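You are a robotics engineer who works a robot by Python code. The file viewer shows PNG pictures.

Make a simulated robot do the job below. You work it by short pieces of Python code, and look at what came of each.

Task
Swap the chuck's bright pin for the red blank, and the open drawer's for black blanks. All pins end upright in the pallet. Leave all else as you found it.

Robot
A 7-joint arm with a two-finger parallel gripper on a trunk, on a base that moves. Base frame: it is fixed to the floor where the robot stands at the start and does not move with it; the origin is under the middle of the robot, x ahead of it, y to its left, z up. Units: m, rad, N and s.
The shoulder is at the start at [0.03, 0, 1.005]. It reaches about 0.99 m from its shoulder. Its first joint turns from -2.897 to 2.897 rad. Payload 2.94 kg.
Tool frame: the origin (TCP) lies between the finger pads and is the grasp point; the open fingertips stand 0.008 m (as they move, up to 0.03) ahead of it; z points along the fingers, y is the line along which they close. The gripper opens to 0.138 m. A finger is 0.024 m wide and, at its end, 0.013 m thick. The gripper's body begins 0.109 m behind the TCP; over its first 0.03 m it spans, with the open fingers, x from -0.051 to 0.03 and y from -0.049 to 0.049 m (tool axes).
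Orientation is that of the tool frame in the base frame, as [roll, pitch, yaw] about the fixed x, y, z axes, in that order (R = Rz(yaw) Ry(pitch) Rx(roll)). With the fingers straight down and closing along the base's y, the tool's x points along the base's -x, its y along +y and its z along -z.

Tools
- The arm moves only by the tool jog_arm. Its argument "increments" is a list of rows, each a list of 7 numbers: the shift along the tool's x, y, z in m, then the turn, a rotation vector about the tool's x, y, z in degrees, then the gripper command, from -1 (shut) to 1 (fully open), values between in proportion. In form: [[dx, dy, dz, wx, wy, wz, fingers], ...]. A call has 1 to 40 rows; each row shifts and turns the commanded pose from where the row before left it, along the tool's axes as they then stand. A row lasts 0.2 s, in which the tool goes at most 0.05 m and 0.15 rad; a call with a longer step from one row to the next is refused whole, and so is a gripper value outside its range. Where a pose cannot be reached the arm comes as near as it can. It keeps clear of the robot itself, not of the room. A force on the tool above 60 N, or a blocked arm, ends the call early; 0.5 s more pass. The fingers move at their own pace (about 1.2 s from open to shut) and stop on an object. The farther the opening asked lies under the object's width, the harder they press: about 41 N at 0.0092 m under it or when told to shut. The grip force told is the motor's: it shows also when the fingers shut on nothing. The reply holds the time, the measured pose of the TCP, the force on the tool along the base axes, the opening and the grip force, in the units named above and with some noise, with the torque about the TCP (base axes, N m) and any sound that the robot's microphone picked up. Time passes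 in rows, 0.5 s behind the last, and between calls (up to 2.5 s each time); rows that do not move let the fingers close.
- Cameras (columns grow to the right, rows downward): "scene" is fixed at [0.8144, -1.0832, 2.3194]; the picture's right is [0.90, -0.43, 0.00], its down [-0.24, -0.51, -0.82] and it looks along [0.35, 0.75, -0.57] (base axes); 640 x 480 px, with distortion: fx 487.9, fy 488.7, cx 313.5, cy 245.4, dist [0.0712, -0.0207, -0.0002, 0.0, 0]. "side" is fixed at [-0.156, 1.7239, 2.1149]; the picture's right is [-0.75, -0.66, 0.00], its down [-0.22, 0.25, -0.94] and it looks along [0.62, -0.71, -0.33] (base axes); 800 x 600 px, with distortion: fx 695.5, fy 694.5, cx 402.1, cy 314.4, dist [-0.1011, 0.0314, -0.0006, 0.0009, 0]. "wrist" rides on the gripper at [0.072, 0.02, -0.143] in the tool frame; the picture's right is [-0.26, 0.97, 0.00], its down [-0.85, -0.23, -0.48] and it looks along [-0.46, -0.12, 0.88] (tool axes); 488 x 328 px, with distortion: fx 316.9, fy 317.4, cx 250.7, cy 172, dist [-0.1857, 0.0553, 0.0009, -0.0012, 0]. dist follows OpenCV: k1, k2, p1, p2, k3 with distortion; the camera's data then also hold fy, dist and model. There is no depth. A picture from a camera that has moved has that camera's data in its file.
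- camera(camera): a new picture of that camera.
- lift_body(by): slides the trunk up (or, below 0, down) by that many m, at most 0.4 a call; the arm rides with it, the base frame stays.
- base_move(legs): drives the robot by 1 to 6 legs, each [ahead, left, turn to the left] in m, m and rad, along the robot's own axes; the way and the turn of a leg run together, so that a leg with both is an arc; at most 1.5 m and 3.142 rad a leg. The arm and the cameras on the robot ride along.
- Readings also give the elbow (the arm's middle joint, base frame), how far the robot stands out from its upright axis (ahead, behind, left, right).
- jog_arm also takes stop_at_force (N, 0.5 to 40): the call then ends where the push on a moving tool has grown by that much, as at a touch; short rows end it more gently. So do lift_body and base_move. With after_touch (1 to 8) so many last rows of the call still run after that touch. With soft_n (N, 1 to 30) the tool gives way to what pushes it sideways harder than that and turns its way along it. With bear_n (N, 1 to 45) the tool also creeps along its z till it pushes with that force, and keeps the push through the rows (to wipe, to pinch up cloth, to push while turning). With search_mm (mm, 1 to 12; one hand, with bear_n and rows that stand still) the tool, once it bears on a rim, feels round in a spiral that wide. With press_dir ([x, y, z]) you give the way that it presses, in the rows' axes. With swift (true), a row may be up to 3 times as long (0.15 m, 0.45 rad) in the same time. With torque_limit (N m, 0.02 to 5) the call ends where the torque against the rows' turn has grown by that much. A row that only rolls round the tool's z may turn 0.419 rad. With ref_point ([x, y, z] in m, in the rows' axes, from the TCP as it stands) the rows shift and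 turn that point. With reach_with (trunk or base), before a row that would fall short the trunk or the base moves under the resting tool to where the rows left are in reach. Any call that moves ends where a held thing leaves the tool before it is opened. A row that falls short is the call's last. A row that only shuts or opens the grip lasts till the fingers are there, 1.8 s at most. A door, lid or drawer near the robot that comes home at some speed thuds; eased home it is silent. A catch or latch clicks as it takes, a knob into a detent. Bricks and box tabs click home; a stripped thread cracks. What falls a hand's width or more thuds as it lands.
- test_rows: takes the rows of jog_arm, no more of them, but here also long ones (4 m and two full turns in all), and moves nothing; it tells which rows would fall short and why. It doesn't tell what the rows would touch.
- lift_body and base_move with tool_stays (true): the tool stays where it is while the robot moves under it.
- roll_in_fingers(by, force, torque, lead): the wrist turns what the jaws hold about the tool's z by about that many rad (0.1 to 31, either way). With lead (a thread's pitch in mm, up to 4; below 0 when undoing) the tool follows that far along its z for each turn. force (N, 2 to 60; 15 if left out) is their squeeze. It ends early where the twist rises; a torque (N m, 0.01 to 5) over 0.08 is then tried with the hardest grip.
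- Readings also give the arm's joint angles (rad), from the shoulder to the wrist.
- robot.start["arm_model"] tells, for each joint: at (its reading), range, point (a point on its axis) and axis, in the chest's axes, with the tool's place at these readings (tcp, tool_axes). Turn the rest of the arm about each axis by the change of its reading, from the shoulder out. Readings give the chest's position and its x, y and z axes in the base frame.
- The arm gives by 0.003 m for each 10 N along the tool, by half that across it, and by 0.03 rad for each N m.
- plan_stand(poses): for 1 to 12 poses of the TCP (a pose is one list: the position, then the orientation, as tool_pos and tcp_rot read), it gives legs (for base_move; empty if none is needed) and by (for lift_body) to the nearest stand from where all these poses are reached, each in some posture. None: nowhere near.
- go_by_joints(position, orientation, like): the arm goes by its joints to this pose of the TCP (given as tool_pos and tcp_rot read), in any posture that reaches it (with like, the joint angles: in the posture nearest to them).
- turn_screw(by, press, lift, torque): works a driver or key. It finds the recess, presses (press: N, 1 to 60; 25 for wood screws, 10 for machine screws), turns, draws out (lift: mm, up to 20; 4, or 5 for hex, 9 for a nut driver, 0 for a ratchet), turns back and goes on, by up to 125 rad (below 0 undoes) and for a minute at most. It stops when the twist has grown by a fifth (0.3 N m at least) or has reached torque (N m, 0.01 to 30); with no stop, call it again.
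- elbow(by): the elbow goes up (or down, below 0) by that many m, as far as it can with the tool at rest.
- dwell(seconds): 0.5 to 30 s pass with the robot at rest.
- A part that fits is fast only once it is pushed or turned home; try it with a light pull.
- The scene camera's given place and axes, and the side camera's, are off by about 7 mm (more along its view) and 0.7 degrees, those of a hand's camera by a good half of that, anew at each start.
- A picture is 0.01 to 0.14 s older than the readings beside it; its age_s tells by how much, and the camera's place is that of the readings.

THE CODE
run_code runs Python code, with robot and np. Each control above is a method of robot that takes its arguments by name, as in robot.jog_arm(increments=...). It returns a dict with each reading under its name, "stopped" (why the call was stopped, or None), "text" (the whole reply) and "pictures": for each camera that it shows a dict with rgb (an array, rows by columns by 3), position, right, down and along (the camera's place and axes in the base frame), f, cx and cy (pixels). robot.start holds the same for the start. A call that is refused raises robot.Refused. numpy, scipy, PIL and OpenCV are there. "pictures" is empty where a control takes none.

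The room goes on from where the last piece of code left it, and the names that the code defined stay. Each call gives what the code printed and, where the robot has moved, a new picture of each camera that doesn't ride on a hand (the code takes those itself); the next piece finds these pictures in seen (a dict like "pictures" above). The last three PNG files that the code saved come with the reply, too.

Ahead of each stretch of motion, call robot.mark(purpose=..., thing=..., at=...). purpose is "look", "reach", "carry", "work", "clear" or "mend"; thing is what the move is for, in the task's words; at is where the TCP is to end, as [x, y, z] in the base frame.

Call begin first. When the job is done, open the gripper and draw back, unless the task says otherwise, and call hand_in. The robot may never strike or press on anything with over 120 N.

Request:
begin()

```text
The code runs in /workdir/runs/start0.
time: 0.0
tool_pos: [0.3791, -0.2089, 1.0394]
tcp_rot: [-3.141, 0.001, -3.14]
contact_force: [0.0, 0.3, -0.2]
moment: [0.0, 0.0, -0.01]
grip_width: 0.1379
grasp_force: 0.0
joint angles: [0.339, 0.07, -0.213, 1.744, 0.016, 1.33, -0.555]
elbow: [0.0809, -0.0263, 1.3619]
trunk travel left (down, up): [-0.225, 0.229]
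robot x, y, heading: [0.0031, -0.0032, -0.005]
stands out: [0.43, 0.283, 0.283, 0.302]
chest position: [0.0003, 0.0001, 1.0046]
chest axes: [[1.0, 0.0, 0.0], [0.0, 1.0, 0.0], [0.0, 0.0, 1.0]]
at 0 s; pictures: scene, side
```

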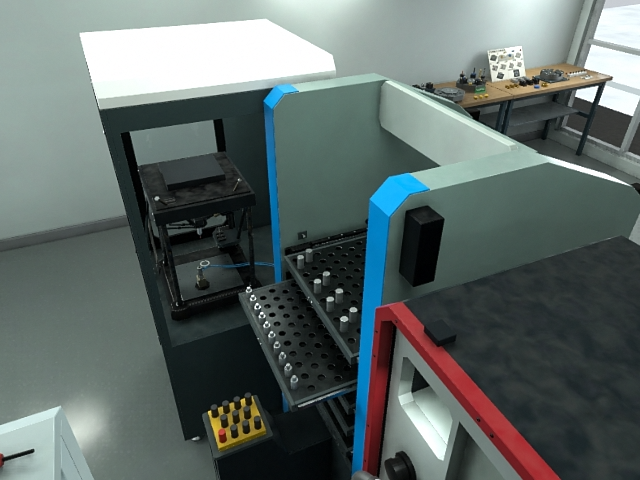

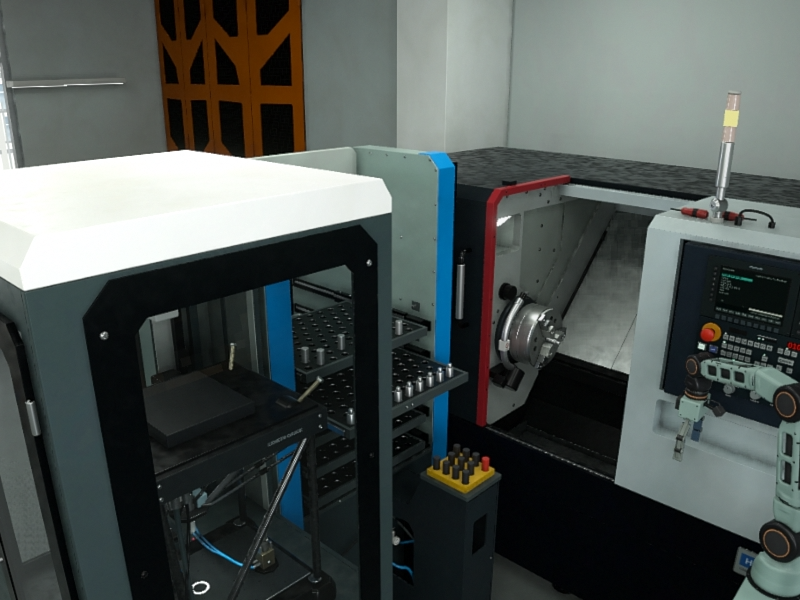

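```python
import numpy as np, cv2, json
from PIL import Image
st=robot.start
for k,v in st.items():
    if k not in ('pictures','text'): print(k,v)
for k,p in st['pictures'].items():
    print(k,{a:(b if a!='rgb' else b.shape) for a,b in p.items()})
def crop(p,box,s,name):
    im=Image.fromarray(p['rgb'] if isinstance(p,dict) else p).crop(box)
    im=im.resize((im.width*s,im.height*s),Image.BICUBIC); im.save(name)
crop(st['pictures']['scene'],(190,220,400,480),4,'a.png')
crop(st['pictures']['side'],(280,260,600,520),4,'b.png')
w=robot.camera(camera='wrist'); print(w.keys()); print(w['text'])
Image.fromarray(w['pictures']['wrist']['rgb']).resize((976,656),Image.BICUBIC).save('c.png')
```

```text
stopped None
time 0.0
tool_pos [0.3791, -0.2089, 1.0394]
tcp_rot [-3.141, 0.001, -3.14]
contact_force [0.0, 0.3, -0.2]
moment [0.0, 0.0, -0.01]
grip_width 0.1379
grasp_force 0.0
joint angles [0.339, 0.07, -0.213, 1.744, 0.016, 1.33, -0.555]
elbow [0.0809, -0.0263, 1.3619]
trunk travel left (down, up) [-0.225, 0.229]
robot x, y, heading [0.0031, -0.0032, -0.005]
stands out [0.43, 0.283, 0.283, 0.302]
chest position [0.0003, 0.0001, 1.0046]
chest axes [[1.0, 0.0, 0.0], [0.0, 1.0, 0.0], [0.0, 0.0, 1.0]]
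arm_model {'at': [0.33912, 0.06912, -0.21223, 1.74428, 0.01501, 1.32994, -0.55432], 'range': [[-2.86234, 2.86234], [-1.46608, 2.05949], [-2.56563, 2.56563], [0.03491, 2.56563], [-2.86234, 2.86234], [-2.00713, 2.00713], [-3.00197, 3.00197]], 'point': [[0.03, 0.0, -0.14], [0.03, 0.0, 0.0], [0.037, -0.0025, 0.1077], [0.0825, -0.0262, 0.3568], [0.1822, -0.0873, 0.3633], [0.3787, -0.2089, 0.3065], [0.3787, -0.2089, 0.2365]], 'axis': [[0.0, 0.0, -1.0], [0.3326, 0.9431, 0.0], [0.0651, -0.023, 0.9976], [0.5233, 0.852, -0.0145], [0.8257, -0.5112, -0.2387], [0.5264, 0.8502, 0.0001], [0.0, 0.0001, -1.0]], 'slides': [False, False, False, False, False, False, False], 'tcp': [0.3787, -0.2089, 0.0345], 'tool_axes': [[-1.0, 0.0001, 0.0], [0.0001, 1.0, 0.0001], [0.0, 0.0001, -1.0]]}
scene {'position': array([ 0.8144, -1.0832,  2.3194]), 'right': array([ 0.9049, -0.4257,  0.    ]), 'down': array([-0.2416, -0.5135, -0.8234]), 'along': array([ 0.3505,  0.7451, -0.5675]), 'f': 487.9, 'cx': 313.5, 'cy': 245.4, 'fy': 488.7, 'dist': array([ 0.0712, -0.0207, -0.0002,  0.    ,  0.    ]), 'model': 'radial', 'age_s': 0.026, 'rgb': (480, 640, 3)}
wrist {'position': array([ 0.307 , -0.1886,  1.1819]), 'right': array([ 2.633e-01,  9.648e-01, -1.000e-04]), 'down': array([ 0.8483, -0.2313,  0.4763]), 'along': array([ 0.4595, -0.1255, -0.8792]), 'f': 316.9, 'cx': 250.7, 'cy': 172.0, 'fy': 317.4, 'dist': array([-0.1857,  0.0553,  0.0009, -0.0012,  0.    ]), 'model': 'radial', 'age_s': 0.042, 'rgb': (328, 488, 3)}
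side {'position': array([-0.156 ,  1.7239,  2.1149]), 'right': array([-0.7504, -0.6609,  0.    ]), 'down': array([-0.2198,  0.2496, -0.9431]), 'along': array([ 0.6233, -0.7077, -0.3326]), 'f': 695.5, 'cx': 402.1, 'cy': 314.4, 'fy': 694.5, 'dist': array([-0.1011,  0.0314, -0.0006,  0.0009,  0.    ]), 'model': 'radial', 'age_s': 0.029, 'rgb': (600, 800, 3)}
dict_keys(['stopped', 'text', 'taken', 'pictures'])
taken
at 0 s; pictures: a.png, b.png, c.png
```

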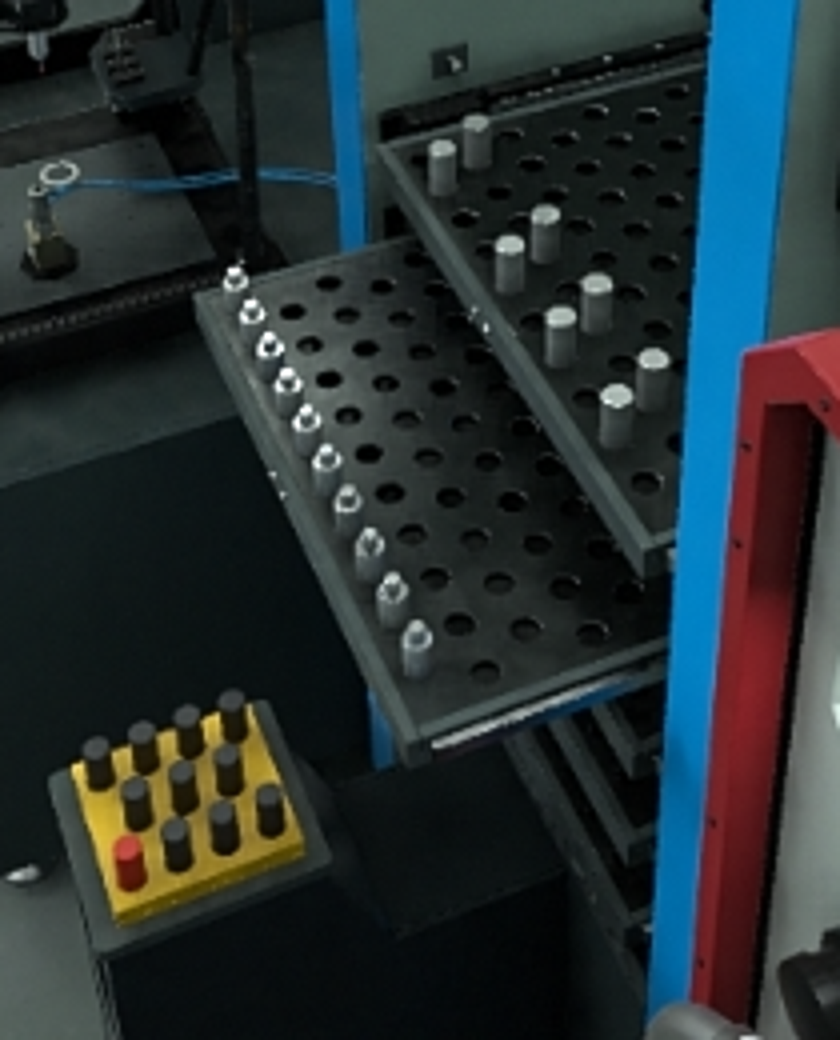

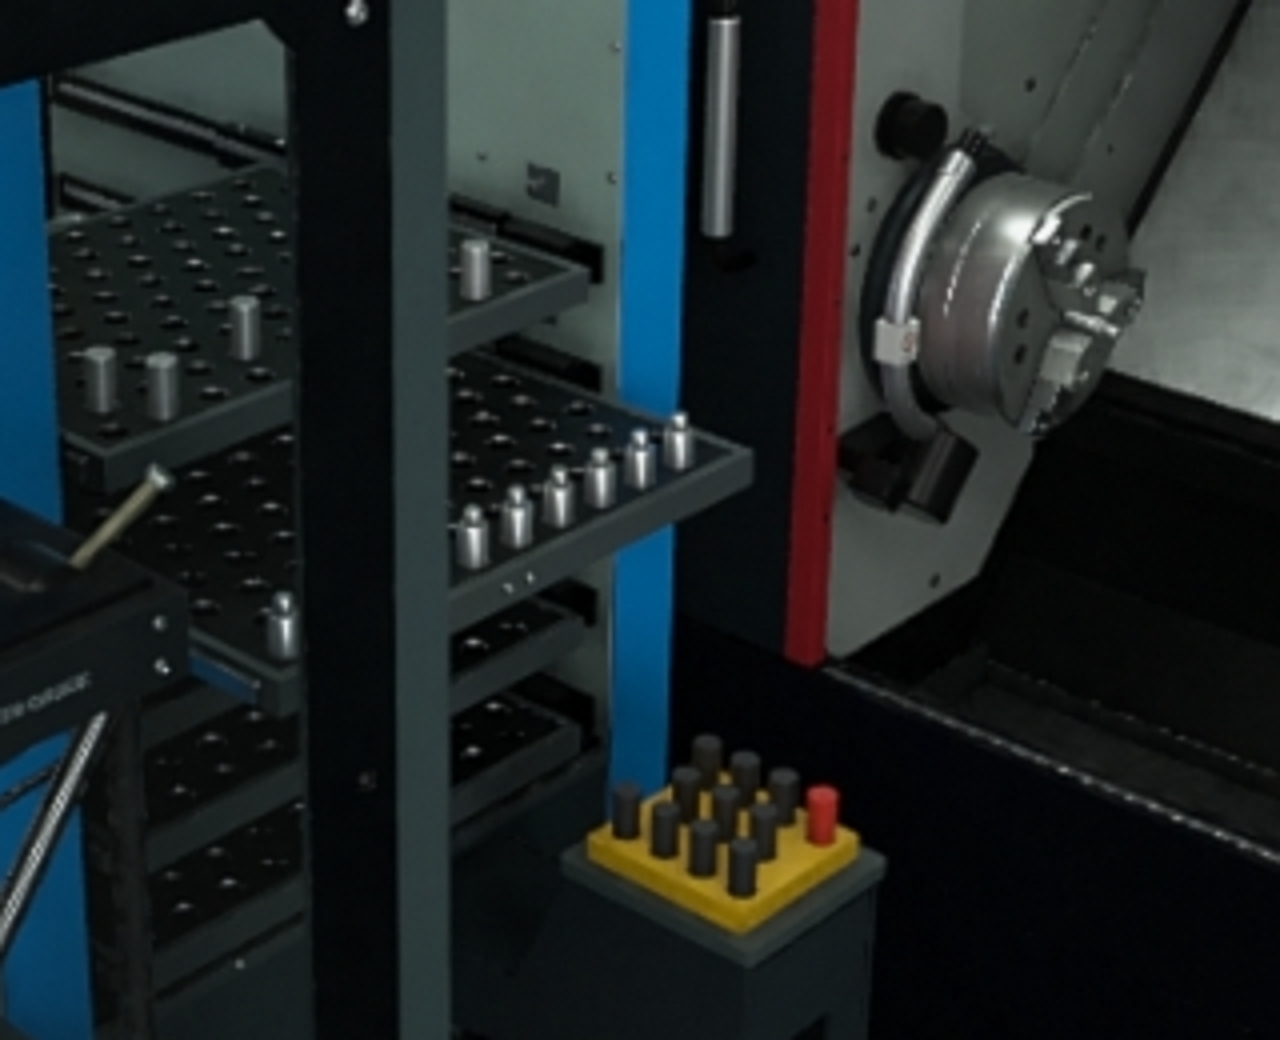

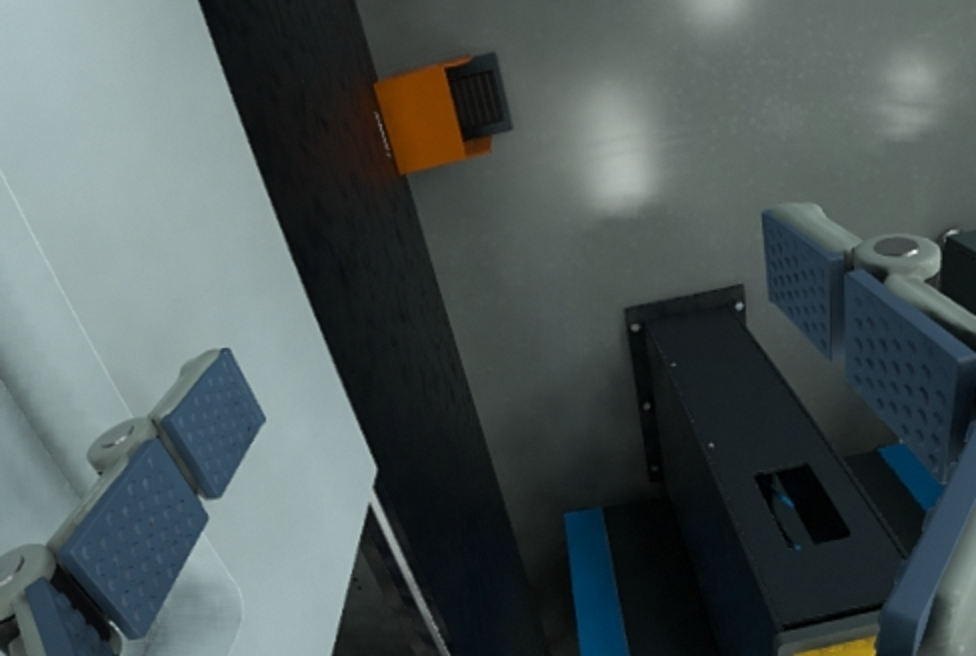

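```python
from scipy.spatial.transform import Rotation as Rot
def avg(cam,n=8):
    ps=[robot.camera(camera=cam)['pictures'][cam] for i in range(n)]
    p=dict(ps[-1]); p['rgb']=np.mean([q['rgb'].astype(float) for q in ps],0).round().astype(np.uint8)
    for k in ('position','right','down','along'): p[k]=np.mean([q[k] for q in ps],0)
    return p
def Kd(p): return np.array([[p['f'],0,p['cx']],[0,p['fy'],p['cy']],[0,0,1.]]),np.array(p['dist'],float)
def Rc(p):
    R=np.array([p['right'],p['down'],p['along']],float); u,s,vt=np.linalg.svd(R); return u@vt
def ray(p,uv):
    K,d=Kd(p); x=cv2.undistortPointsIter(np.array([[uv]],float),K,d,None,None,(3,50,1e-10))[0,0]
    v=Rc(p).T@np.array([x[0],x[1],1]); return np.array(p['position'],float),v/np.linalg.norm(v)
def proj(p,X):
    K,d=Kd(p); X=np.atleast_2d(X).astype(float); Y=(X-p['position'])@Rc(p).T
    return cv2.projectPoints(Y,np.zeros(3),np.zeros(3),K,d)[0][:,0]
def tri(*obs):
    A=np.zeros((3,3));b=np.zeros(3);rs=[ray(p,uv) for p,uv in obs]
    for o,v in rs:
        M=np.eye(3)-np.outer(v,v);A+=M;b+=M@o
    X=np.linalg.solve(A,b)
    return X,[float(np.linalg.norm(np.cross(X-o,v))) for o,v in rs]
def onz(p,uv,z,ax=2):
    o,v=ray(p,uv); return o+v*(z-o[ax])/v[ax]
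def zoom(p,box,s,name,gamma=1.0,grid=10,pts=None):
    a=p['rgb'] if isinstance(p,dict) else p
    x0,y0,x1,y1=box
    a=a[y0:y1,x0:x1].astype(float)/255
    a=cv2.resize(a,None,fx=s,fy=s,interpolation=cv2.INTER_CUBIC).clip(0,1)**gamma
    a=np.ascontiguousarray((a*255).astype(np.uint8))
    if grid:
        for x in range((x0+grid-1)//grid*grid,x1,grid):
            X=int((x-x0+.5)*s); cv2.line(a,(X,0),(X,6),(255,255,0),1); cv2.putText(a,str(x),(X-10,18),0,0.38,(255,255,0),1)
        for y in range((y0+grid-1)//grid*grid,y1,grid):
            Y=int((y-y0+.5)*s); cv2.line(a,(0,Y),(6,Y),(255,255,0),1); cv2.putText(a,str(y),(8,Y+4),0,0.38,(255,255,0),1)
    if pts is not None:
        for u,v in pts: cv2.drawMarker(a,(int((u-x0+.5)*s),int((v-y0+.5)*s)),(255,0,255),cv2.MARKER_CROSS,7,1)
    Image.fromarray(a).save(name)
np.set_printoptions(precision=4,suppress=True,linewidth=160)
SC=avg('scene');SD=avg('side');W0=avg('wrist')
zoom(SC,(195,380,285,465),10,'a.png',0.7)
zoom(SD,(410,430,510,510),10,'b.png',0.7)
zoom(SD,(480,270,590,400),8,'c.png',0.8)
```

```text
at 0 s; pictures: a.png, b.png, c.png
```

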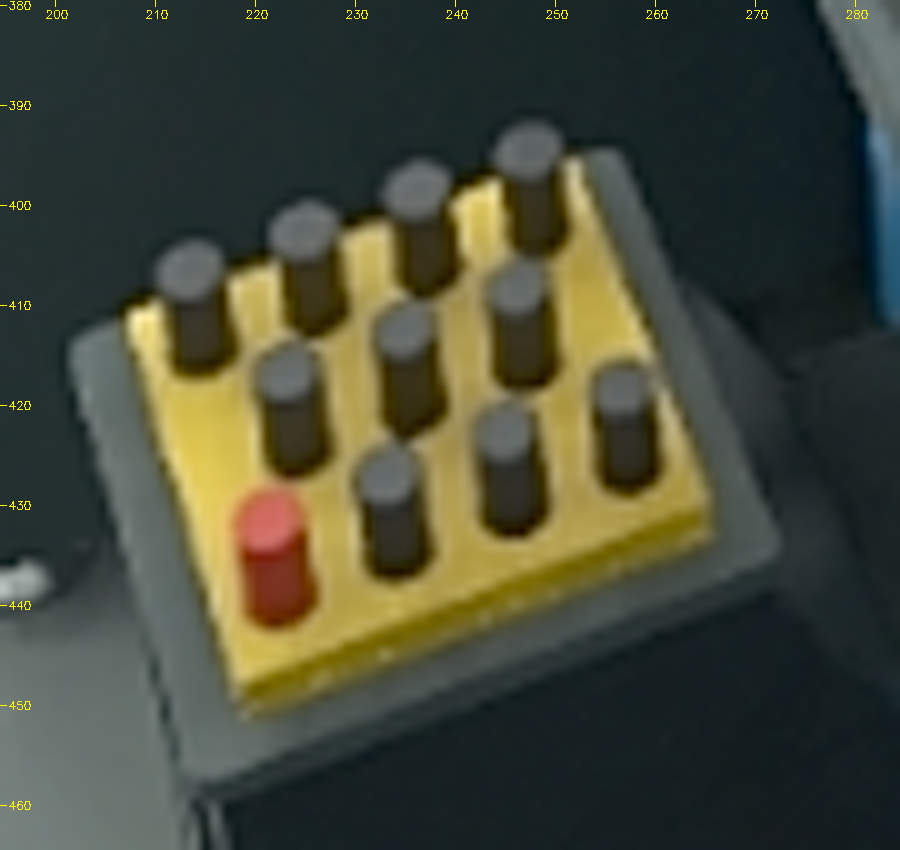

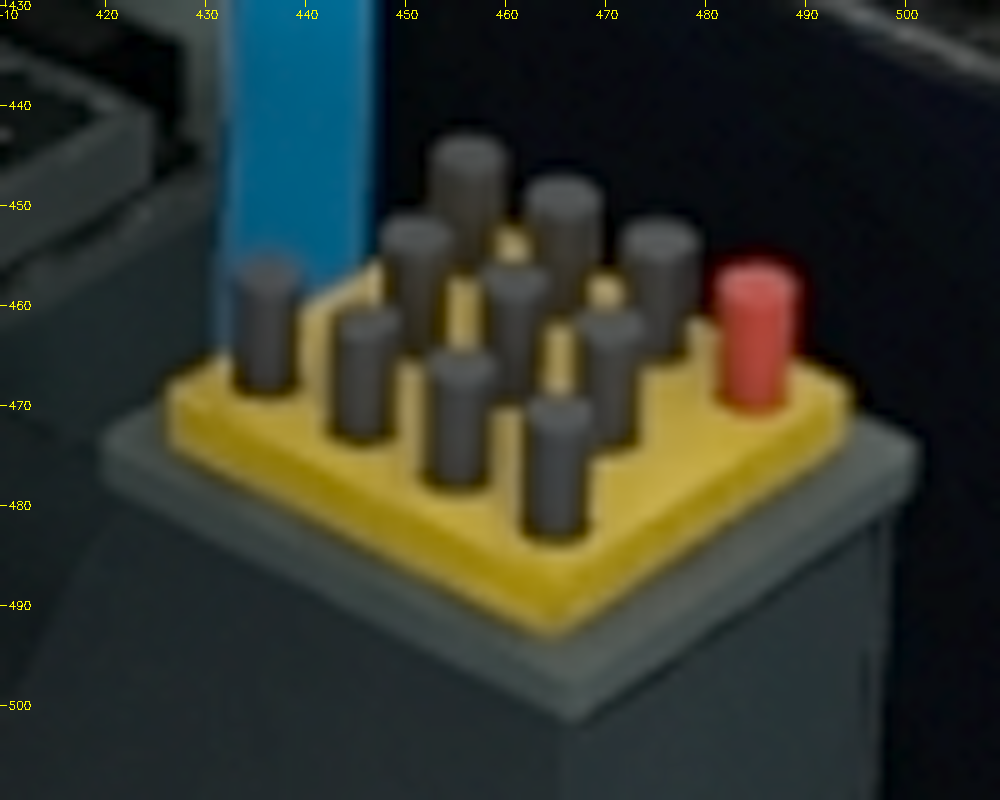

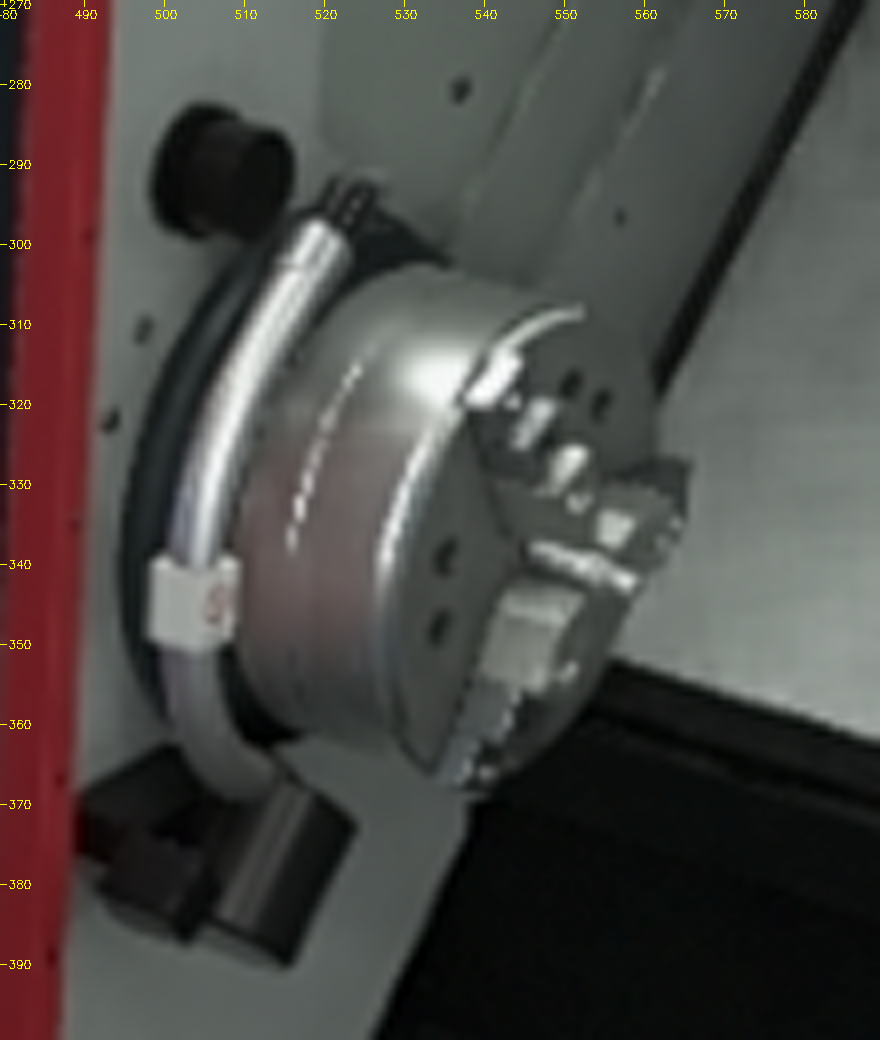

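```python
pal={'A0':((221.3,431.5),(485,457.5)),'A1':((233,426.7),(475.4,453.4)),'A2':((245,422.2),(465.7,449.2)),'A3':((256.6,418),(456.4,445.2)),
'B0':((223,416.7),(470.4,462.3)),'B1':((234.8,412.3),(461,457.8)),'B2':((246.2,407.8),(451.2,453.2)),
'C0':((213.3,406.5),(465.3,471)),'C1':((224.7,402.5),(455.5,466.3)),'C2':((236.1,398.4),(446,462)),'C3':((247.4,394.5),(436.3,457.4))}
for k,(a,b) in pal.items(): print(k,*tri((SC,a),(SD,b)))
print('corners')
for a,b in [((218.5,448),(494.3,469)),((207,410.5),(465,488)),((252.5,395),(426,469))]: print(*tri((SC,a),(SD,b)))
zoom(SC,(230,275,370,420),7,'a.png',0.7)
zoom(SD,(320,340,480,450),7,'b.png',0.7)
zoom(SD,(600,200,800,600),3,'c.png',0.7,grid=20)
```

```text
A0 [ 0.982  -0.0219  0.8593] [0.01849611521759715, 0.018496115217597073]
A1 [ 1.0226 -0.0215  0.8596] [0.01817840125947125, 0.018178401259471757]
A2 [ 1.065  -0.0221  0.8594] [0.018099322313062903, 0.018099322313062667]
A3 [ 1.1066 -0.023   0.8588] [0.018050018405790173, 0.018050018405789927]
B0 [1.0034 0.0336 0.8571] [0.018310935065642995, 0.0183109350656426]
B1 [1.045  0.0324 0.8577] [0.01761214860179419, 0.017612148601794154]
B2 [1.0872 0.0324 0.8588] [0.017944404358293604, 0.01794440435829389]
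C0 [0.984  0.0891 0.8572] [0.018076592722281105, 0.01807659272228148]
C1 [1.0254 0.0882 0.8575] [0.018316666307414773, 0.0183166663074153]
C2 [1.067  0.0876 0.8572] [0.017723751669261725, 0.017723751669262086]
C3 [1.1097 0.0866 0.8573] [0.018086936658355396, 0.018086936658355778]
corners
[ 0.9593 -0.0462  0.8125] [0.01666537306610643, 0.0166653730661064]
[0.9633 0.1164 0.8138] [0.017864863514053888, 0.017864863514053867]
[1.1345 0.1115 0.8126] [0.01781946980334349, 0.017819469803343396]
at 0 s; pictures: a.png, b.png, c.png
```

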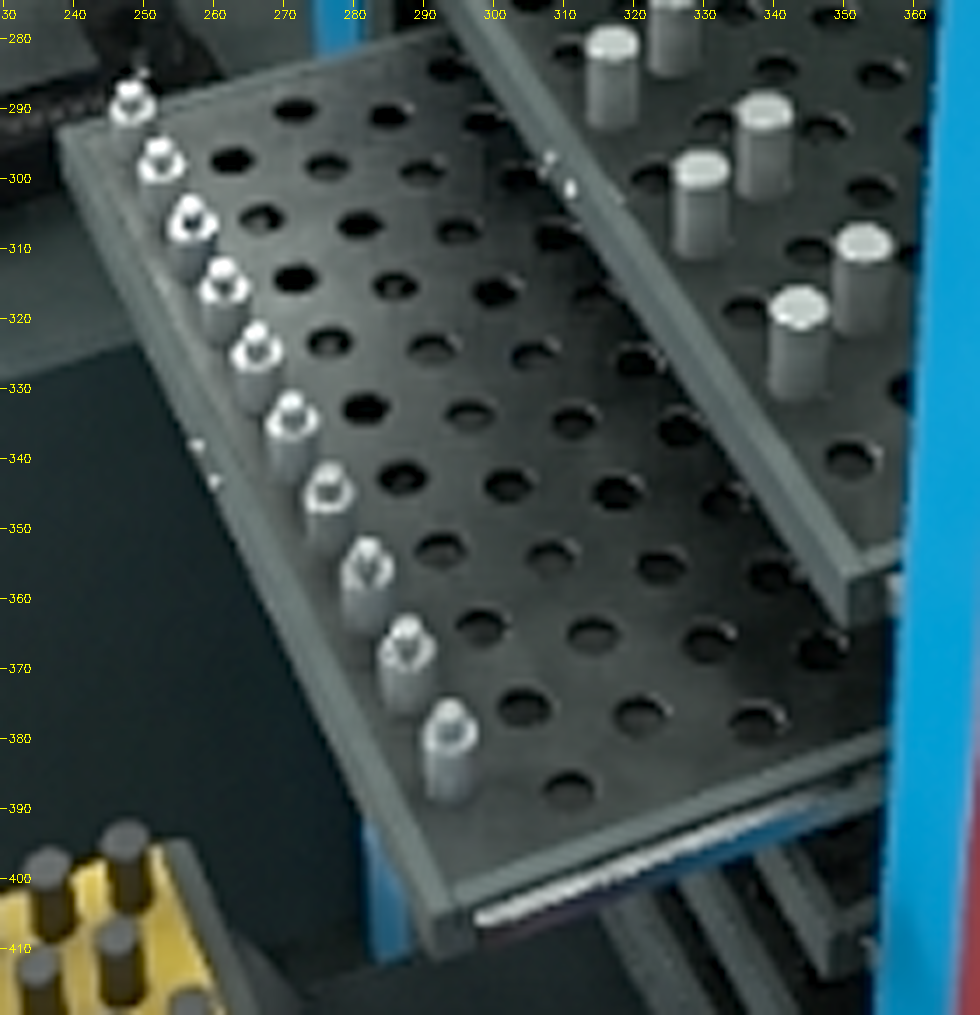

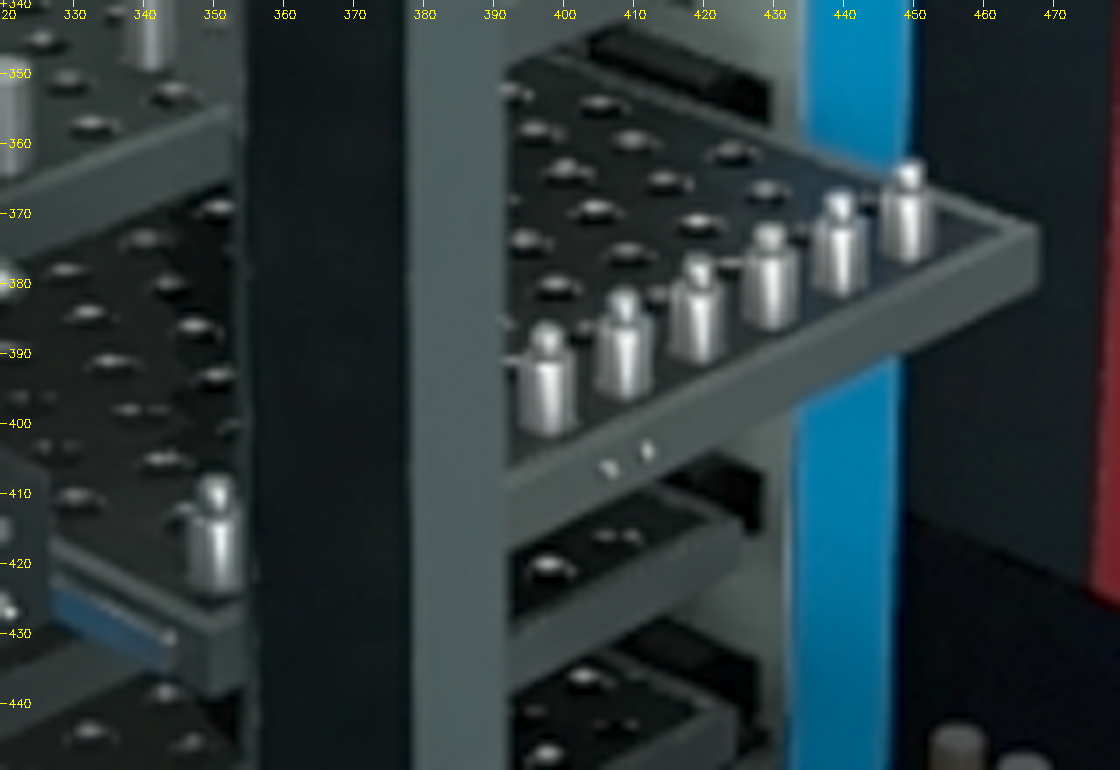

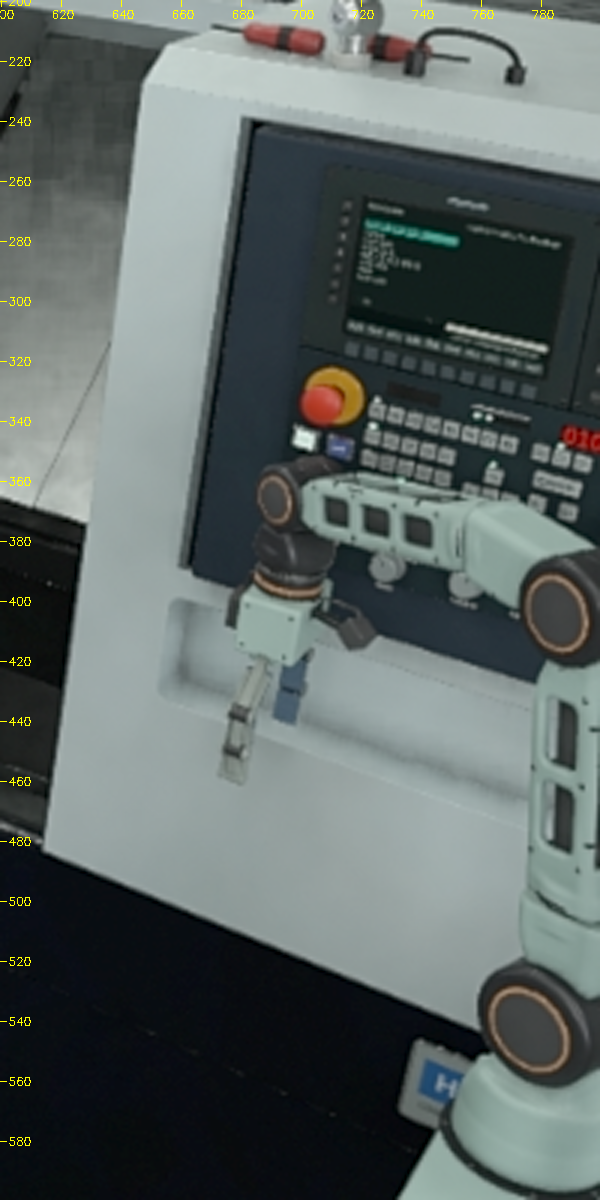

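```python
scp=[(293.7,375.7),(287.5,363.8),(281.8,352.5),(276.3,341.7),(271,331.5),(266,321.5),(261.3,312.3),(256.7,303.5),(252.3,295),(248,287)]
sdp={0:(449.6,363),1:(439.5,367.5),2:(429.6,372),3:(419.3,376.5),4:(408.5,381.3),5:(397.7,386.3),9:(350.3,408)}
for i,b in sdp.items(): print(i,*tri((SC,scp[i]),(SD,b)))
print('drawer corners',*tri((SC,(292,404)),(SD,(468,372.5))),*tri((SC,(237.5,293)),(SD,(350,430))))
print('proj tcp',proj(SD,st['tool_pos']), proj(SD,st['elbow']))
print('red frame top corner',*tri((SC,(378,307)),(SD,(494,191))))
# pedal
for uv in [(187,42),(200,87),(246,75),(256,64),(248,26),(236,28),(222,32),(232,79)]:
    print(uv,onz(W0,uv,0.0),onz(W0,uv,0.1))
print('pedestal base',[onz(W0,uv,0.0) for uv in [(312,154),(372,142),(325,240)]])
print('lathe base',[onz(W0,uv,0.0) for uv in [(178,0),(205,87),(272,327)]])
zoom(W0,(170,10,270,100),9,'a.png',0.7)
zoom(SC,(330,290,520,480),5,'b.png',0.7,grid=20)
zoom(SD,(420,140,700,600),2,'c.png',0.6,grid=20)
```

```text
0 [ 1.2143 -0.1107  1.1145] [0.0175683778787515, 0.01756837787875148]
1 [ 1.2163 -0.0561  1.1137] [0.01841364245201762, 0.018413642452017848]
2 [ 1.2179 -0.0028  1.1136] [0.018476055177374544, 0.018476055177374637]
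3 [1.2195 0.0507 1.1139] [0.01879183554054802, 0.018791835540548047]
4 [1.2211 0.1047 1.1136] [0.01933606532352199, 0.01933606532352207]
5 [1.2224 0.1586 1.1139] [0.018912466333260297, 0.018912466333260207]
9 [1.2279 0.3733 1.1126] [0.019824564952808037, 0.019824564952807634]
drawer corners [ 1.1792 -0.1742  1.0681] [0.015417217755505011, 0.015417217755504987] [1.1931 0.4113 1.0646] [0.01903477153579124, 0.01903477153579111]
proj tcp [[692.0787 451.1802]] [[804.7506 405.0418]]
red frame top corner [ 1.2742 -0.4493  1.6698] [0.031081507462471514, 0.031081507462471458]
(187, 42) [ 0.3536 -0.438   0.    ] [ 0.3496 -0.4169  0.1   ]
(200, 87) [ 0.5238 -0.4456  0.    ] [ 0.5055 -0.4239  0.1   ]
(246, 75) [ 0.5272 -0.2667  0.    ] [ 0.5086 -0.2601  0.1   ]
(256, 64) [ 0.4978 -0.2206  0.    ] [ 0.4816 -0.2179  0.1   ]
(248, 26) [ 0.3607 -0.2129  0.    ] [ 0.3561 -0.2109  0.1   ]
(236, 28) [ 0.3561 -0.2554  0.    ] [ 0.3519 -0.2498  0.1   ]
(222, 32) [ 0.3558 -0.3069  0.    ] [ 0.3517 -0.2969  0.1   ]
(232, 79) [ 0.5278 -0.3209  0.    ] [ 0.5091 -0.3097  0.1   ]
pedestal base [array([ 0.9097, -0.0896,  0.    ]), array([0.9206, 0.1664, 0.    ]), array([ 1.3857, -0.1052,  0.    ])]
lathe base [array([ 0.2076, -0.4213,  0.    ]), array([ 0.5291, -0.4274,  0.    ]), array([ 2.0013, -0.5148,  0.    ])]
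at 0 s; pictures: a.png, b.png, c.png
```

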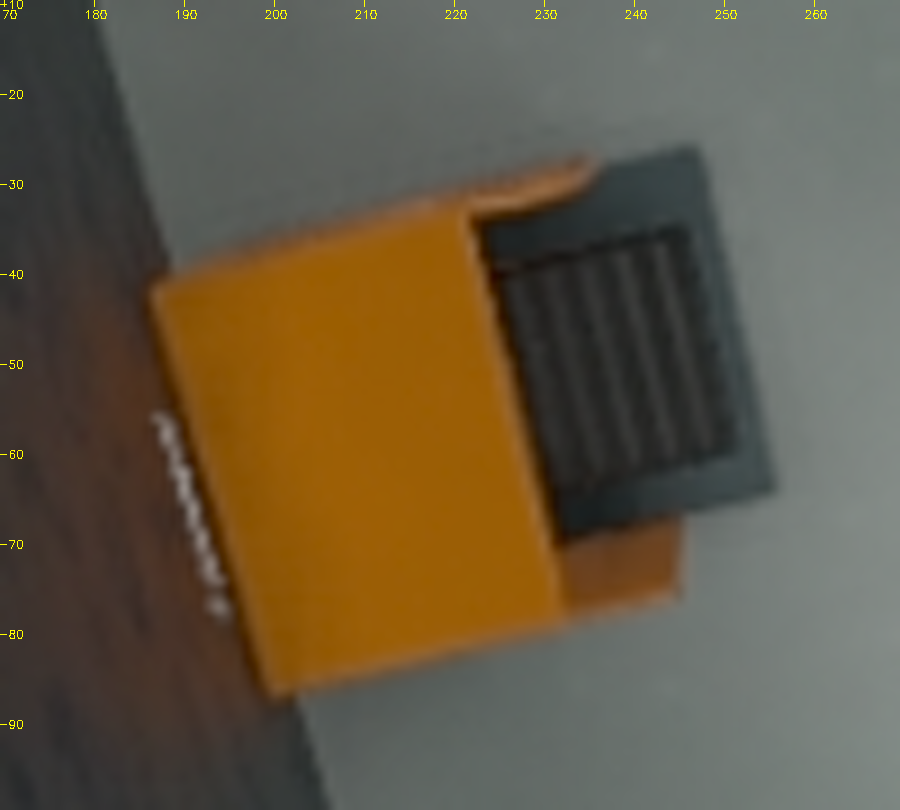

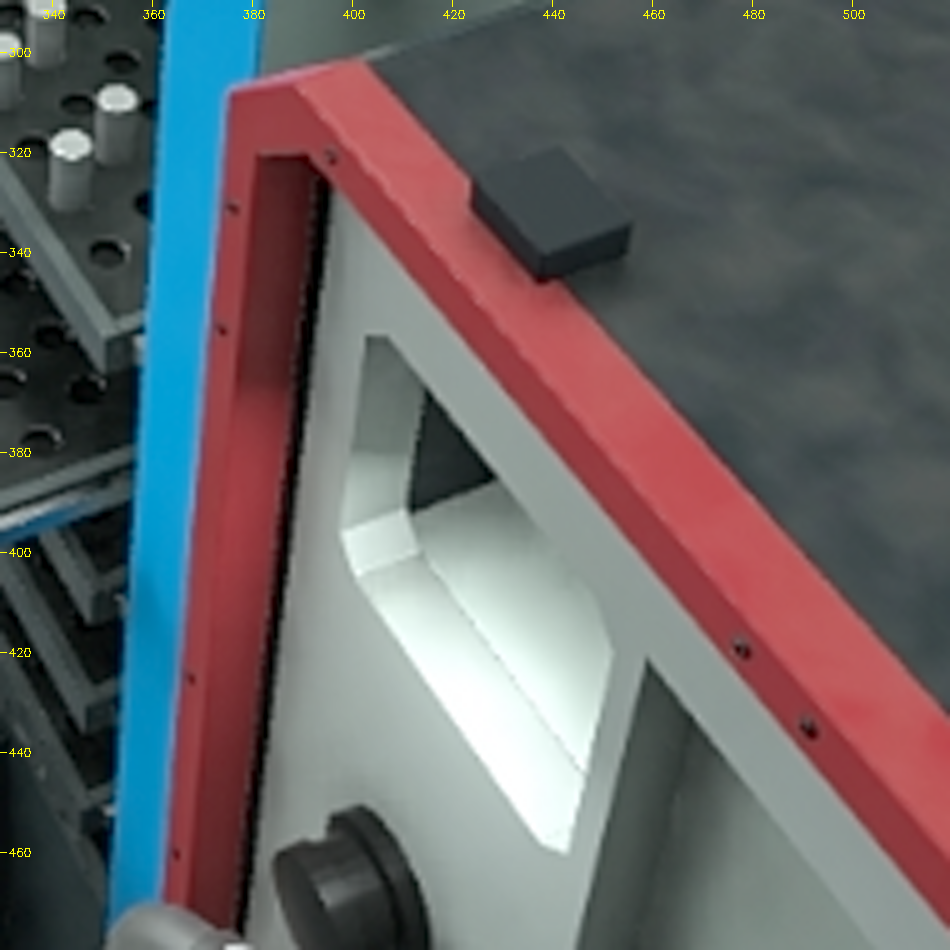

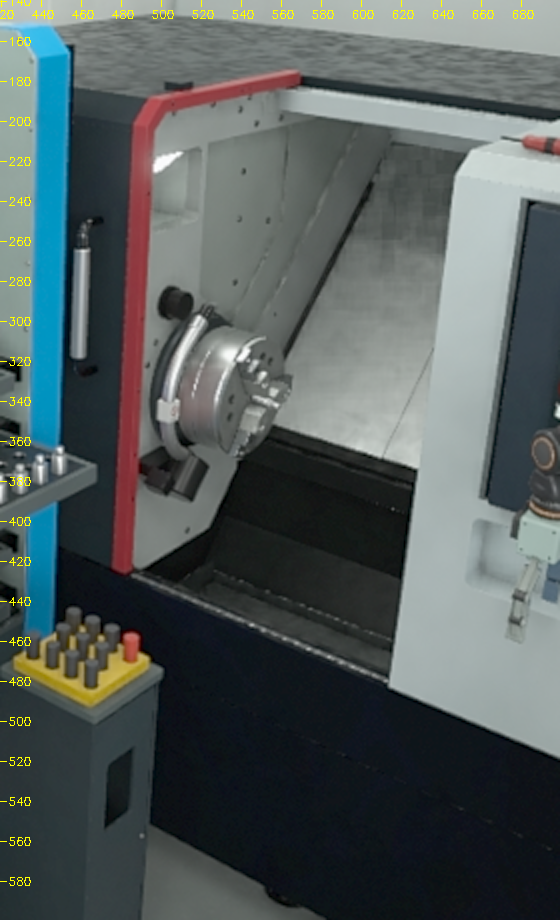

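```python
print('knob',*tri((SC,(392,468)),(SD,(513.5,291.5))))
print('tube end',*tri((SC,(363,477)),(SD,(520,299))))
print('box on top',*tri((SC,(441,329)),(SD,(508.5,181.5))))
for x in [1.0,1.05,1.1,1.15,1.2]: print('pin tip if x',onz(SD,(558,342),x,0),' face c',onz(SD,(543,337),x,0))
for uv in [(613,484),(485,426),(490,200),(648,228),(668,212)]: print(uv,onz(SD,uv,-0.42,1))
for uv in [(187,234),(187,245),(167,327),(100,0)]: print('w',uv,onz(W0,uv,-0.42,1),onz(W0,uv,-0.40,1))
am=st['arm_model']
print(robot.plan_stand(poses=[[0.984,0.089,0.86,np.pi,0,np.pi],[1.228,0.373,1.18,np.pi,0,np.pi],[1.214,-0.11,1.18,np.pi,0,np.pi]]))
zoom(SD,(660,340,740,470),8,'a.png',0.8,pts=proj(SD,[st['tool_pos'],[0.3787,-0.2089,1.3111],[0.3787,-0.2089+0.069,1.031],[0.3787,-0.2089-0.069,1.031]]))
zoom(W0,(0,0,488,328),2,'b.png',0.6,grid=20)
```

```text
knob [ 1.2588 -0.575   1.2677] [0.011570440037273722, 0.011570440037274234]
tube end [ 1.2032 -0.5519  1.2493] [0.020281363588742697, 0.020281363588742447]
box on top [ 1.3135 -0.5873  1.6964] [0.016604757911250163, 0.016604757911249966]
pin tip if x [ 1.     -0.4727  1.1541]  face c [ 1.     -0.3559  1.2085]
pin tip if x [ 1.05   -0.5677  1.1126]  face c [ 1.05   -0.4459  1.1693]
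pin tip if x [ 1.1    -0.6627  1.071 ]  face c [ 1.1    -0.5358  1.1301]
pin tip if x [ 1.15   -0.7577  1.0295]  face c [ 1.15   -0.6258  1.0909]
pin tip if x [ 1.2    -0.8527  0.9879]  face c [ 1.2    -0.7157  1.0517]
(613, 484) [ 0.6972 -0.42    0.6848]
(485, 426) [ 1.2744 -0.42    0.7227]
(490, 200) [ 1.2971 -0.42    1.6601]
(648, 228) [ 0.6838 -0.42    1.6452]
(668, 212) [ 0.6249 -0.42    1.7052]
w (187, 234) [ 0.668  -0.42    0.6881] [ 0.6368 -0.4     0.7308]
w (187, 245) [ 0.6781 -0.42    0.7101] [ 0.646  -0.4     0.7509]
w (167, 327) [ 0.6778 -0.42    0.8973] [ 0.6457 -0.4     0.9219]
w (100, 0) [ 0.2191 -0.42    0.6353] [ 0.2267 -0.4     0.6825]
{'stopped': None, 'text': 'legs: None\nby: None', 'legs': None, 'by': None, 'pictures': {}}
at 0 s; pictures: scene, side, a.png, b.png
```

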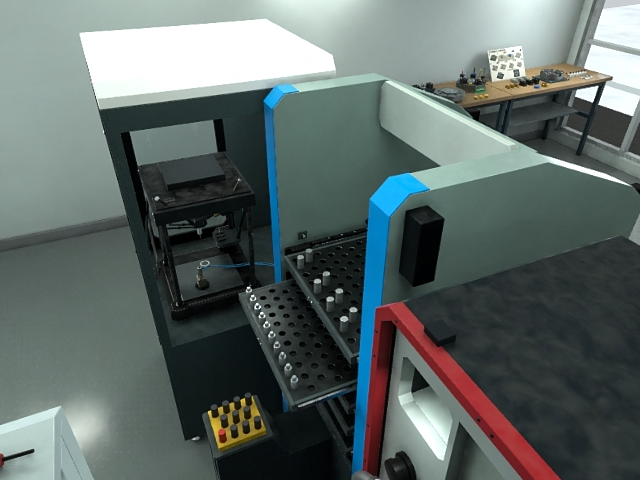

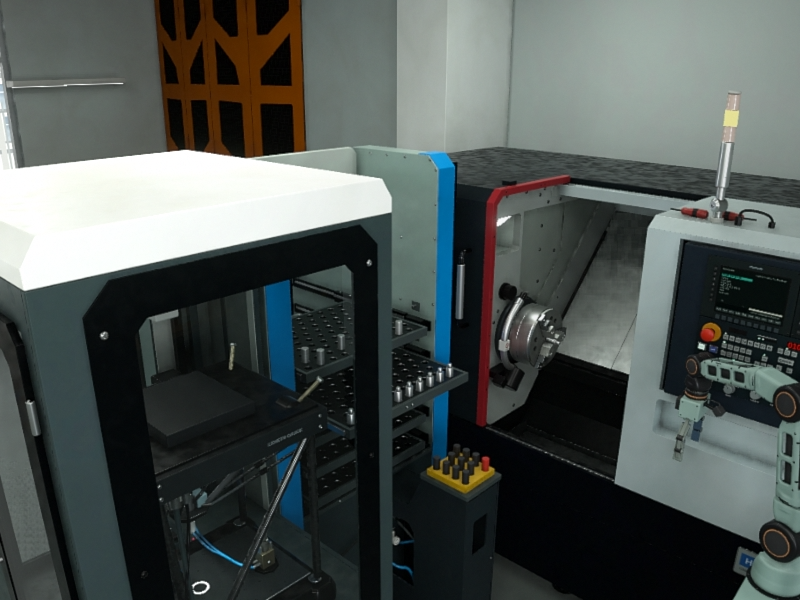

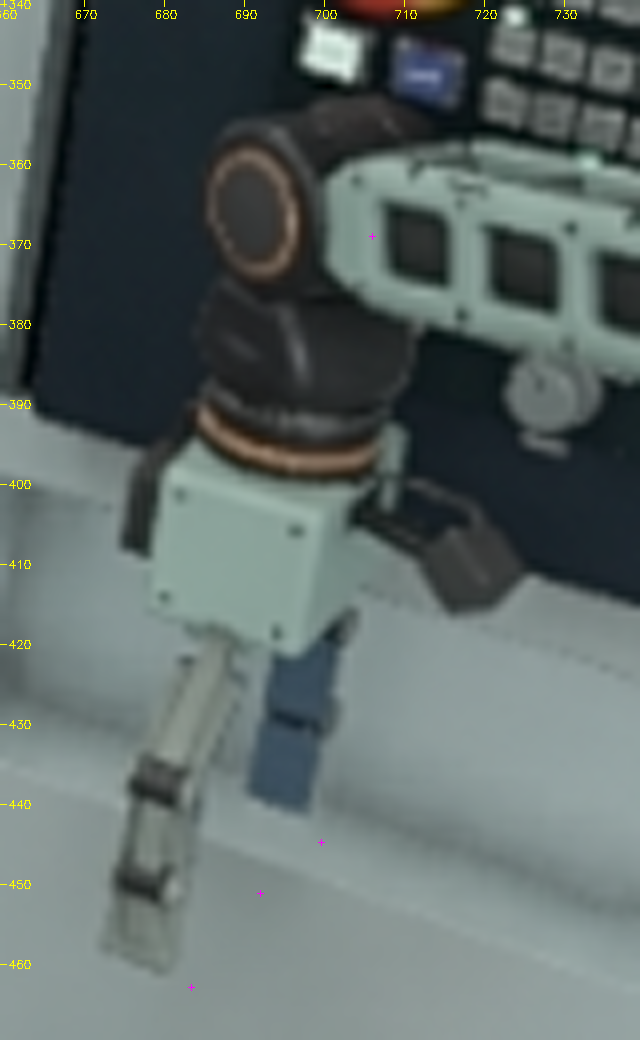

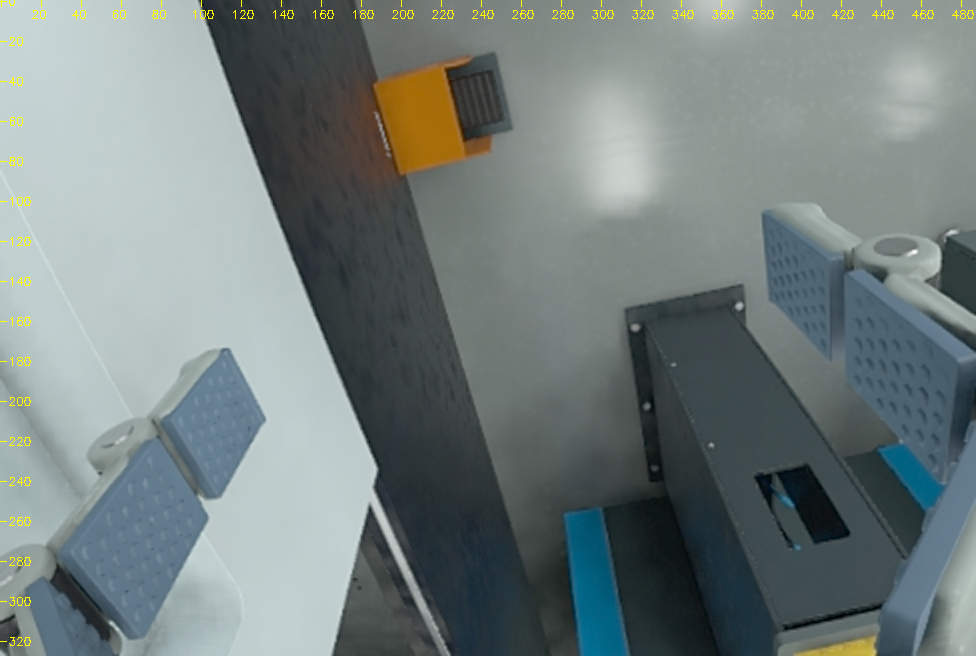

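```python
print('enclosure',onz(SC,(186,440),0.05),onz(SC,(196,440),0.0),onz(W0,(475,116),0.02))
for u in range(200,488,40): print(u,onz(W0,(u,0),0.0),onz(W0,(u,0),0.3))
AX=np.array(am['axis']);AX/=np.linalg.norm(AX,axis=1)[:,None];PT=np.array(am['point']);Q0=np.array(am['at']);RG=np.array(am['range'])
def fk(q):
    R=np.eye(3);t=np.zeros(3);pts=[]
    for i in range(7):
        pts.append(R@PT[i]+t)
        Ri=Rot.from_rotvec(AX[i]*(q[i]-Q0[i])).as_matrix()
        t=t+R@(PT[i]-Ri@PT[i]);R=R@Ri
    return R@np.array(am['tcp'])+t,R@np.array(am['tool_axes']).T,np.array(pts)
from scipy.optimize import least_squares
def ik(p,R,q0):
    def f(q):
        a,b,_=fk(q); return np.r_[(a-p)*100,Rot.from_matrix(b@R.T).as_rotvec()*30,(q-q0)*0.02]
    s=least_squares(f,np.clip(q0,RG[:,0]+1e-3,RG[:,1]-1e-3),bounds=(RG[:,0],RG[:,1])); return s.x,np.linalg.norm(s.fun[:6])
def Rtilt(deg,yaw=0):
    return Rot.from_euler('z',yaw,degrees=True).as_matrix()@Rot.from_euler('y',-deg,degrees=True).as_matrix()@np.diag([-1.,1,-1])
def Rchuck(deg):
    a=np.radians(deg); z=np.array([np.cos(a),-np.sin(a),0]); x=np.array([np.sin(a),np.cos(a),0]); return np.c_[x,np.cross(z,x),z]
print(Rtilt(15),Rchuck(45))
for hz in [1.12,1.2]:
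  ch=np.array([0.58,0.115,hz])
  for nm,p,R in [('C0',(0.984,0.089,0.86),Rtilt(15)),('A0',(0.984,-0.02,0.86),Rtilt(15)),('A0 45',(0.97,-0.02,0.86),Rtilt(45)),('A0 45y',(0.97,-0.02,0.86),Rtilt(45,-30)),('A3',(1.107,-0.02,0.86),Rtilt(15)),('p0',(1.21,-0.11,1.18),Rtilt(15)),('p9',(1.225,0.373,1.18),Rtilt(15)),('p9 0',(1.225,0.373,1.18),Rtilt(0)),('chuck',(1.09,-0.65,1.07),Rchuck(45)),('chuck60',(1.09,-0.65,1.07),Rchuck(60))]:
    q,e=ik(np.array(p)-ch,R,np.array([0.2,0.5,0,1.5,0,1,0])); print(hz,nm,q.round(2),round(e,3),fk(q)[2][3]+ch)
```

```text
enclosure [0.8719 0.581  0.05  ] [0.9203 0.5947 0.    ] [0.9039 0.6235 0.02  ]
200 [ 0.2304 -0.3481  0.    ] [ 0.2498 -0.3076  0.3   ]
240 [ 0.2688 -0.2159  0.    ] [ 0.2785 -0.209   0.3   ]
280 [ 0.304  -0.0832  0.    ] [ 0.3048 -0.11    0.3   ]
320 [0.3365 0.0519 0.    ] [ 0.329  -0.0092  0.3   ]
360 [0.3667 0.1913 0.    ] [0.3515 0.0949 0.3   ]
400 [0.3952 0.3369 0.    ] [0.3728 0.2035 0.3   ]
440 [0.4233 0.4896 0.    ] [0.3938 0.3174 0.3   ]
480 [0.4526 0.6476 0.    ] [0.4156 0.4353 0.3   ]
[[-0.9659  0.      0.2588]
 [ 0.      1.      0.    ]
 [-0.2588  0.     -0.9659]] [[ 0.7071 -0.      0.7071]
 [ 0.7071  0.     -0.7071]
 [ 0.      1.      0.    ]]
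1.12 C0 [ 0.15  0.37  0.07  2.45 -0.04  0.06 -0.05] 0.0 [0.7698 0.093  1.4436]
1.12 A0 [ 0.69  0.42  0.3   2.36 -0.1   0.13 -0.33] 0.0 [0.7536 0.0092 1.4345]
1.12 A0 45 [ 1.03  0.62  0.32  2.57 -0.68 -0.64 -0.16] 3.501 [ 0.7406 -0.0801  1.395 ]
1.12 A0 45y [ 0.7   0.67  0.56  2.57  0.64 -0.89 -0.46] 5.215 [ 0.8089 -0.0299  1.3849]
1.12 A3 [ 0.44  0.6   0.17  1.98 -0.04  0.32 -0.28] 0.0 [0.8214 0.0209 1.3978]
1.12 p0 [ 0.43  0.58  0.05  0.97  0.07  1.35 -0.4 ] 0.0 [0.8164 0.0225 1.4021]
1.12 p9 [-0.43  0.7   0.03  0.77 -0.13  1.44  0.45] 0.0 [0.844  0.2235 1.3734]
1.12 p9 0 [-0.42  1.01 -0.19  0.19  0.17  1.89  0.38] 2.457 [0.9073 0.2397 1.2838]
1.12 chuck [ 1.62  1.5   1.29  1.09 -0.55 -0.3   0.77] 0.0 [ 0.6249 -0.2459  1.1363]
1.12 chuck60 [ 1.18  1.11  0.35  1.15  0.04 -0.67  1.22] 0.0 [ 0.7491 -0.1924  1.2499]
1.2 C0 [ 0.11  0.64  0.03  2.42 -0.04 -0.18 -0.06] 0.0 [0.8506 0.0886 1.4687]
1.2 A0 [ 0.55  0.66  0.14  2.34 -0.26 -0.09 -0.19] 0.0 [ 0.8239 -0.0115  1.4626]
1.2 A0 45 [ 0.95  0.95  0.23  2.57 -0.48 -0.96 -0.47] 0.576 [ 0.7978 -0.1335  1.3836]
1.2 A0 45y [ 1.69  2.06  1.02  2.57  0.08 -1.63 -1.73] 2.026 [ 0.6017 -0.1956  1.0151]
1.2 A3 [ 0.43  0.79  0.15  1.95 -0.13  0.16 -0.22] 0.0 [0.8661 0.003  1.4294]
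1.2 p0 [ 0.44  0.58  0.06  1.2   0.07  1.12 -0.42] 0.0 [0.8156 0.0208 1.4822]
1.2 p9 [-0.42  0.67  0.04  1.04 -0.15  1.19  0.49] 0.0 [0.8388 0.2193 1.4598]
1.2 p9 0 [-0.4   1.09  0.01  0.25 -0.01  1.81  0.4 ] 0.001 [0.9186 0.2443 1.3372]
1.2 chuck [ 1.08  1.27 -0.06  1.01  2.7   0.78 -1.19] 0.0 [ 0.7764 -0.1976  1.2732]
1.2 chuck60 [ 1.17  1.27  0.35  1.08 -0.03 -0.76  1.26] 0.0 [ 0.7581 -0.2063  1.2748]
at 0 s; pictures: none, as the robot has not moved
```

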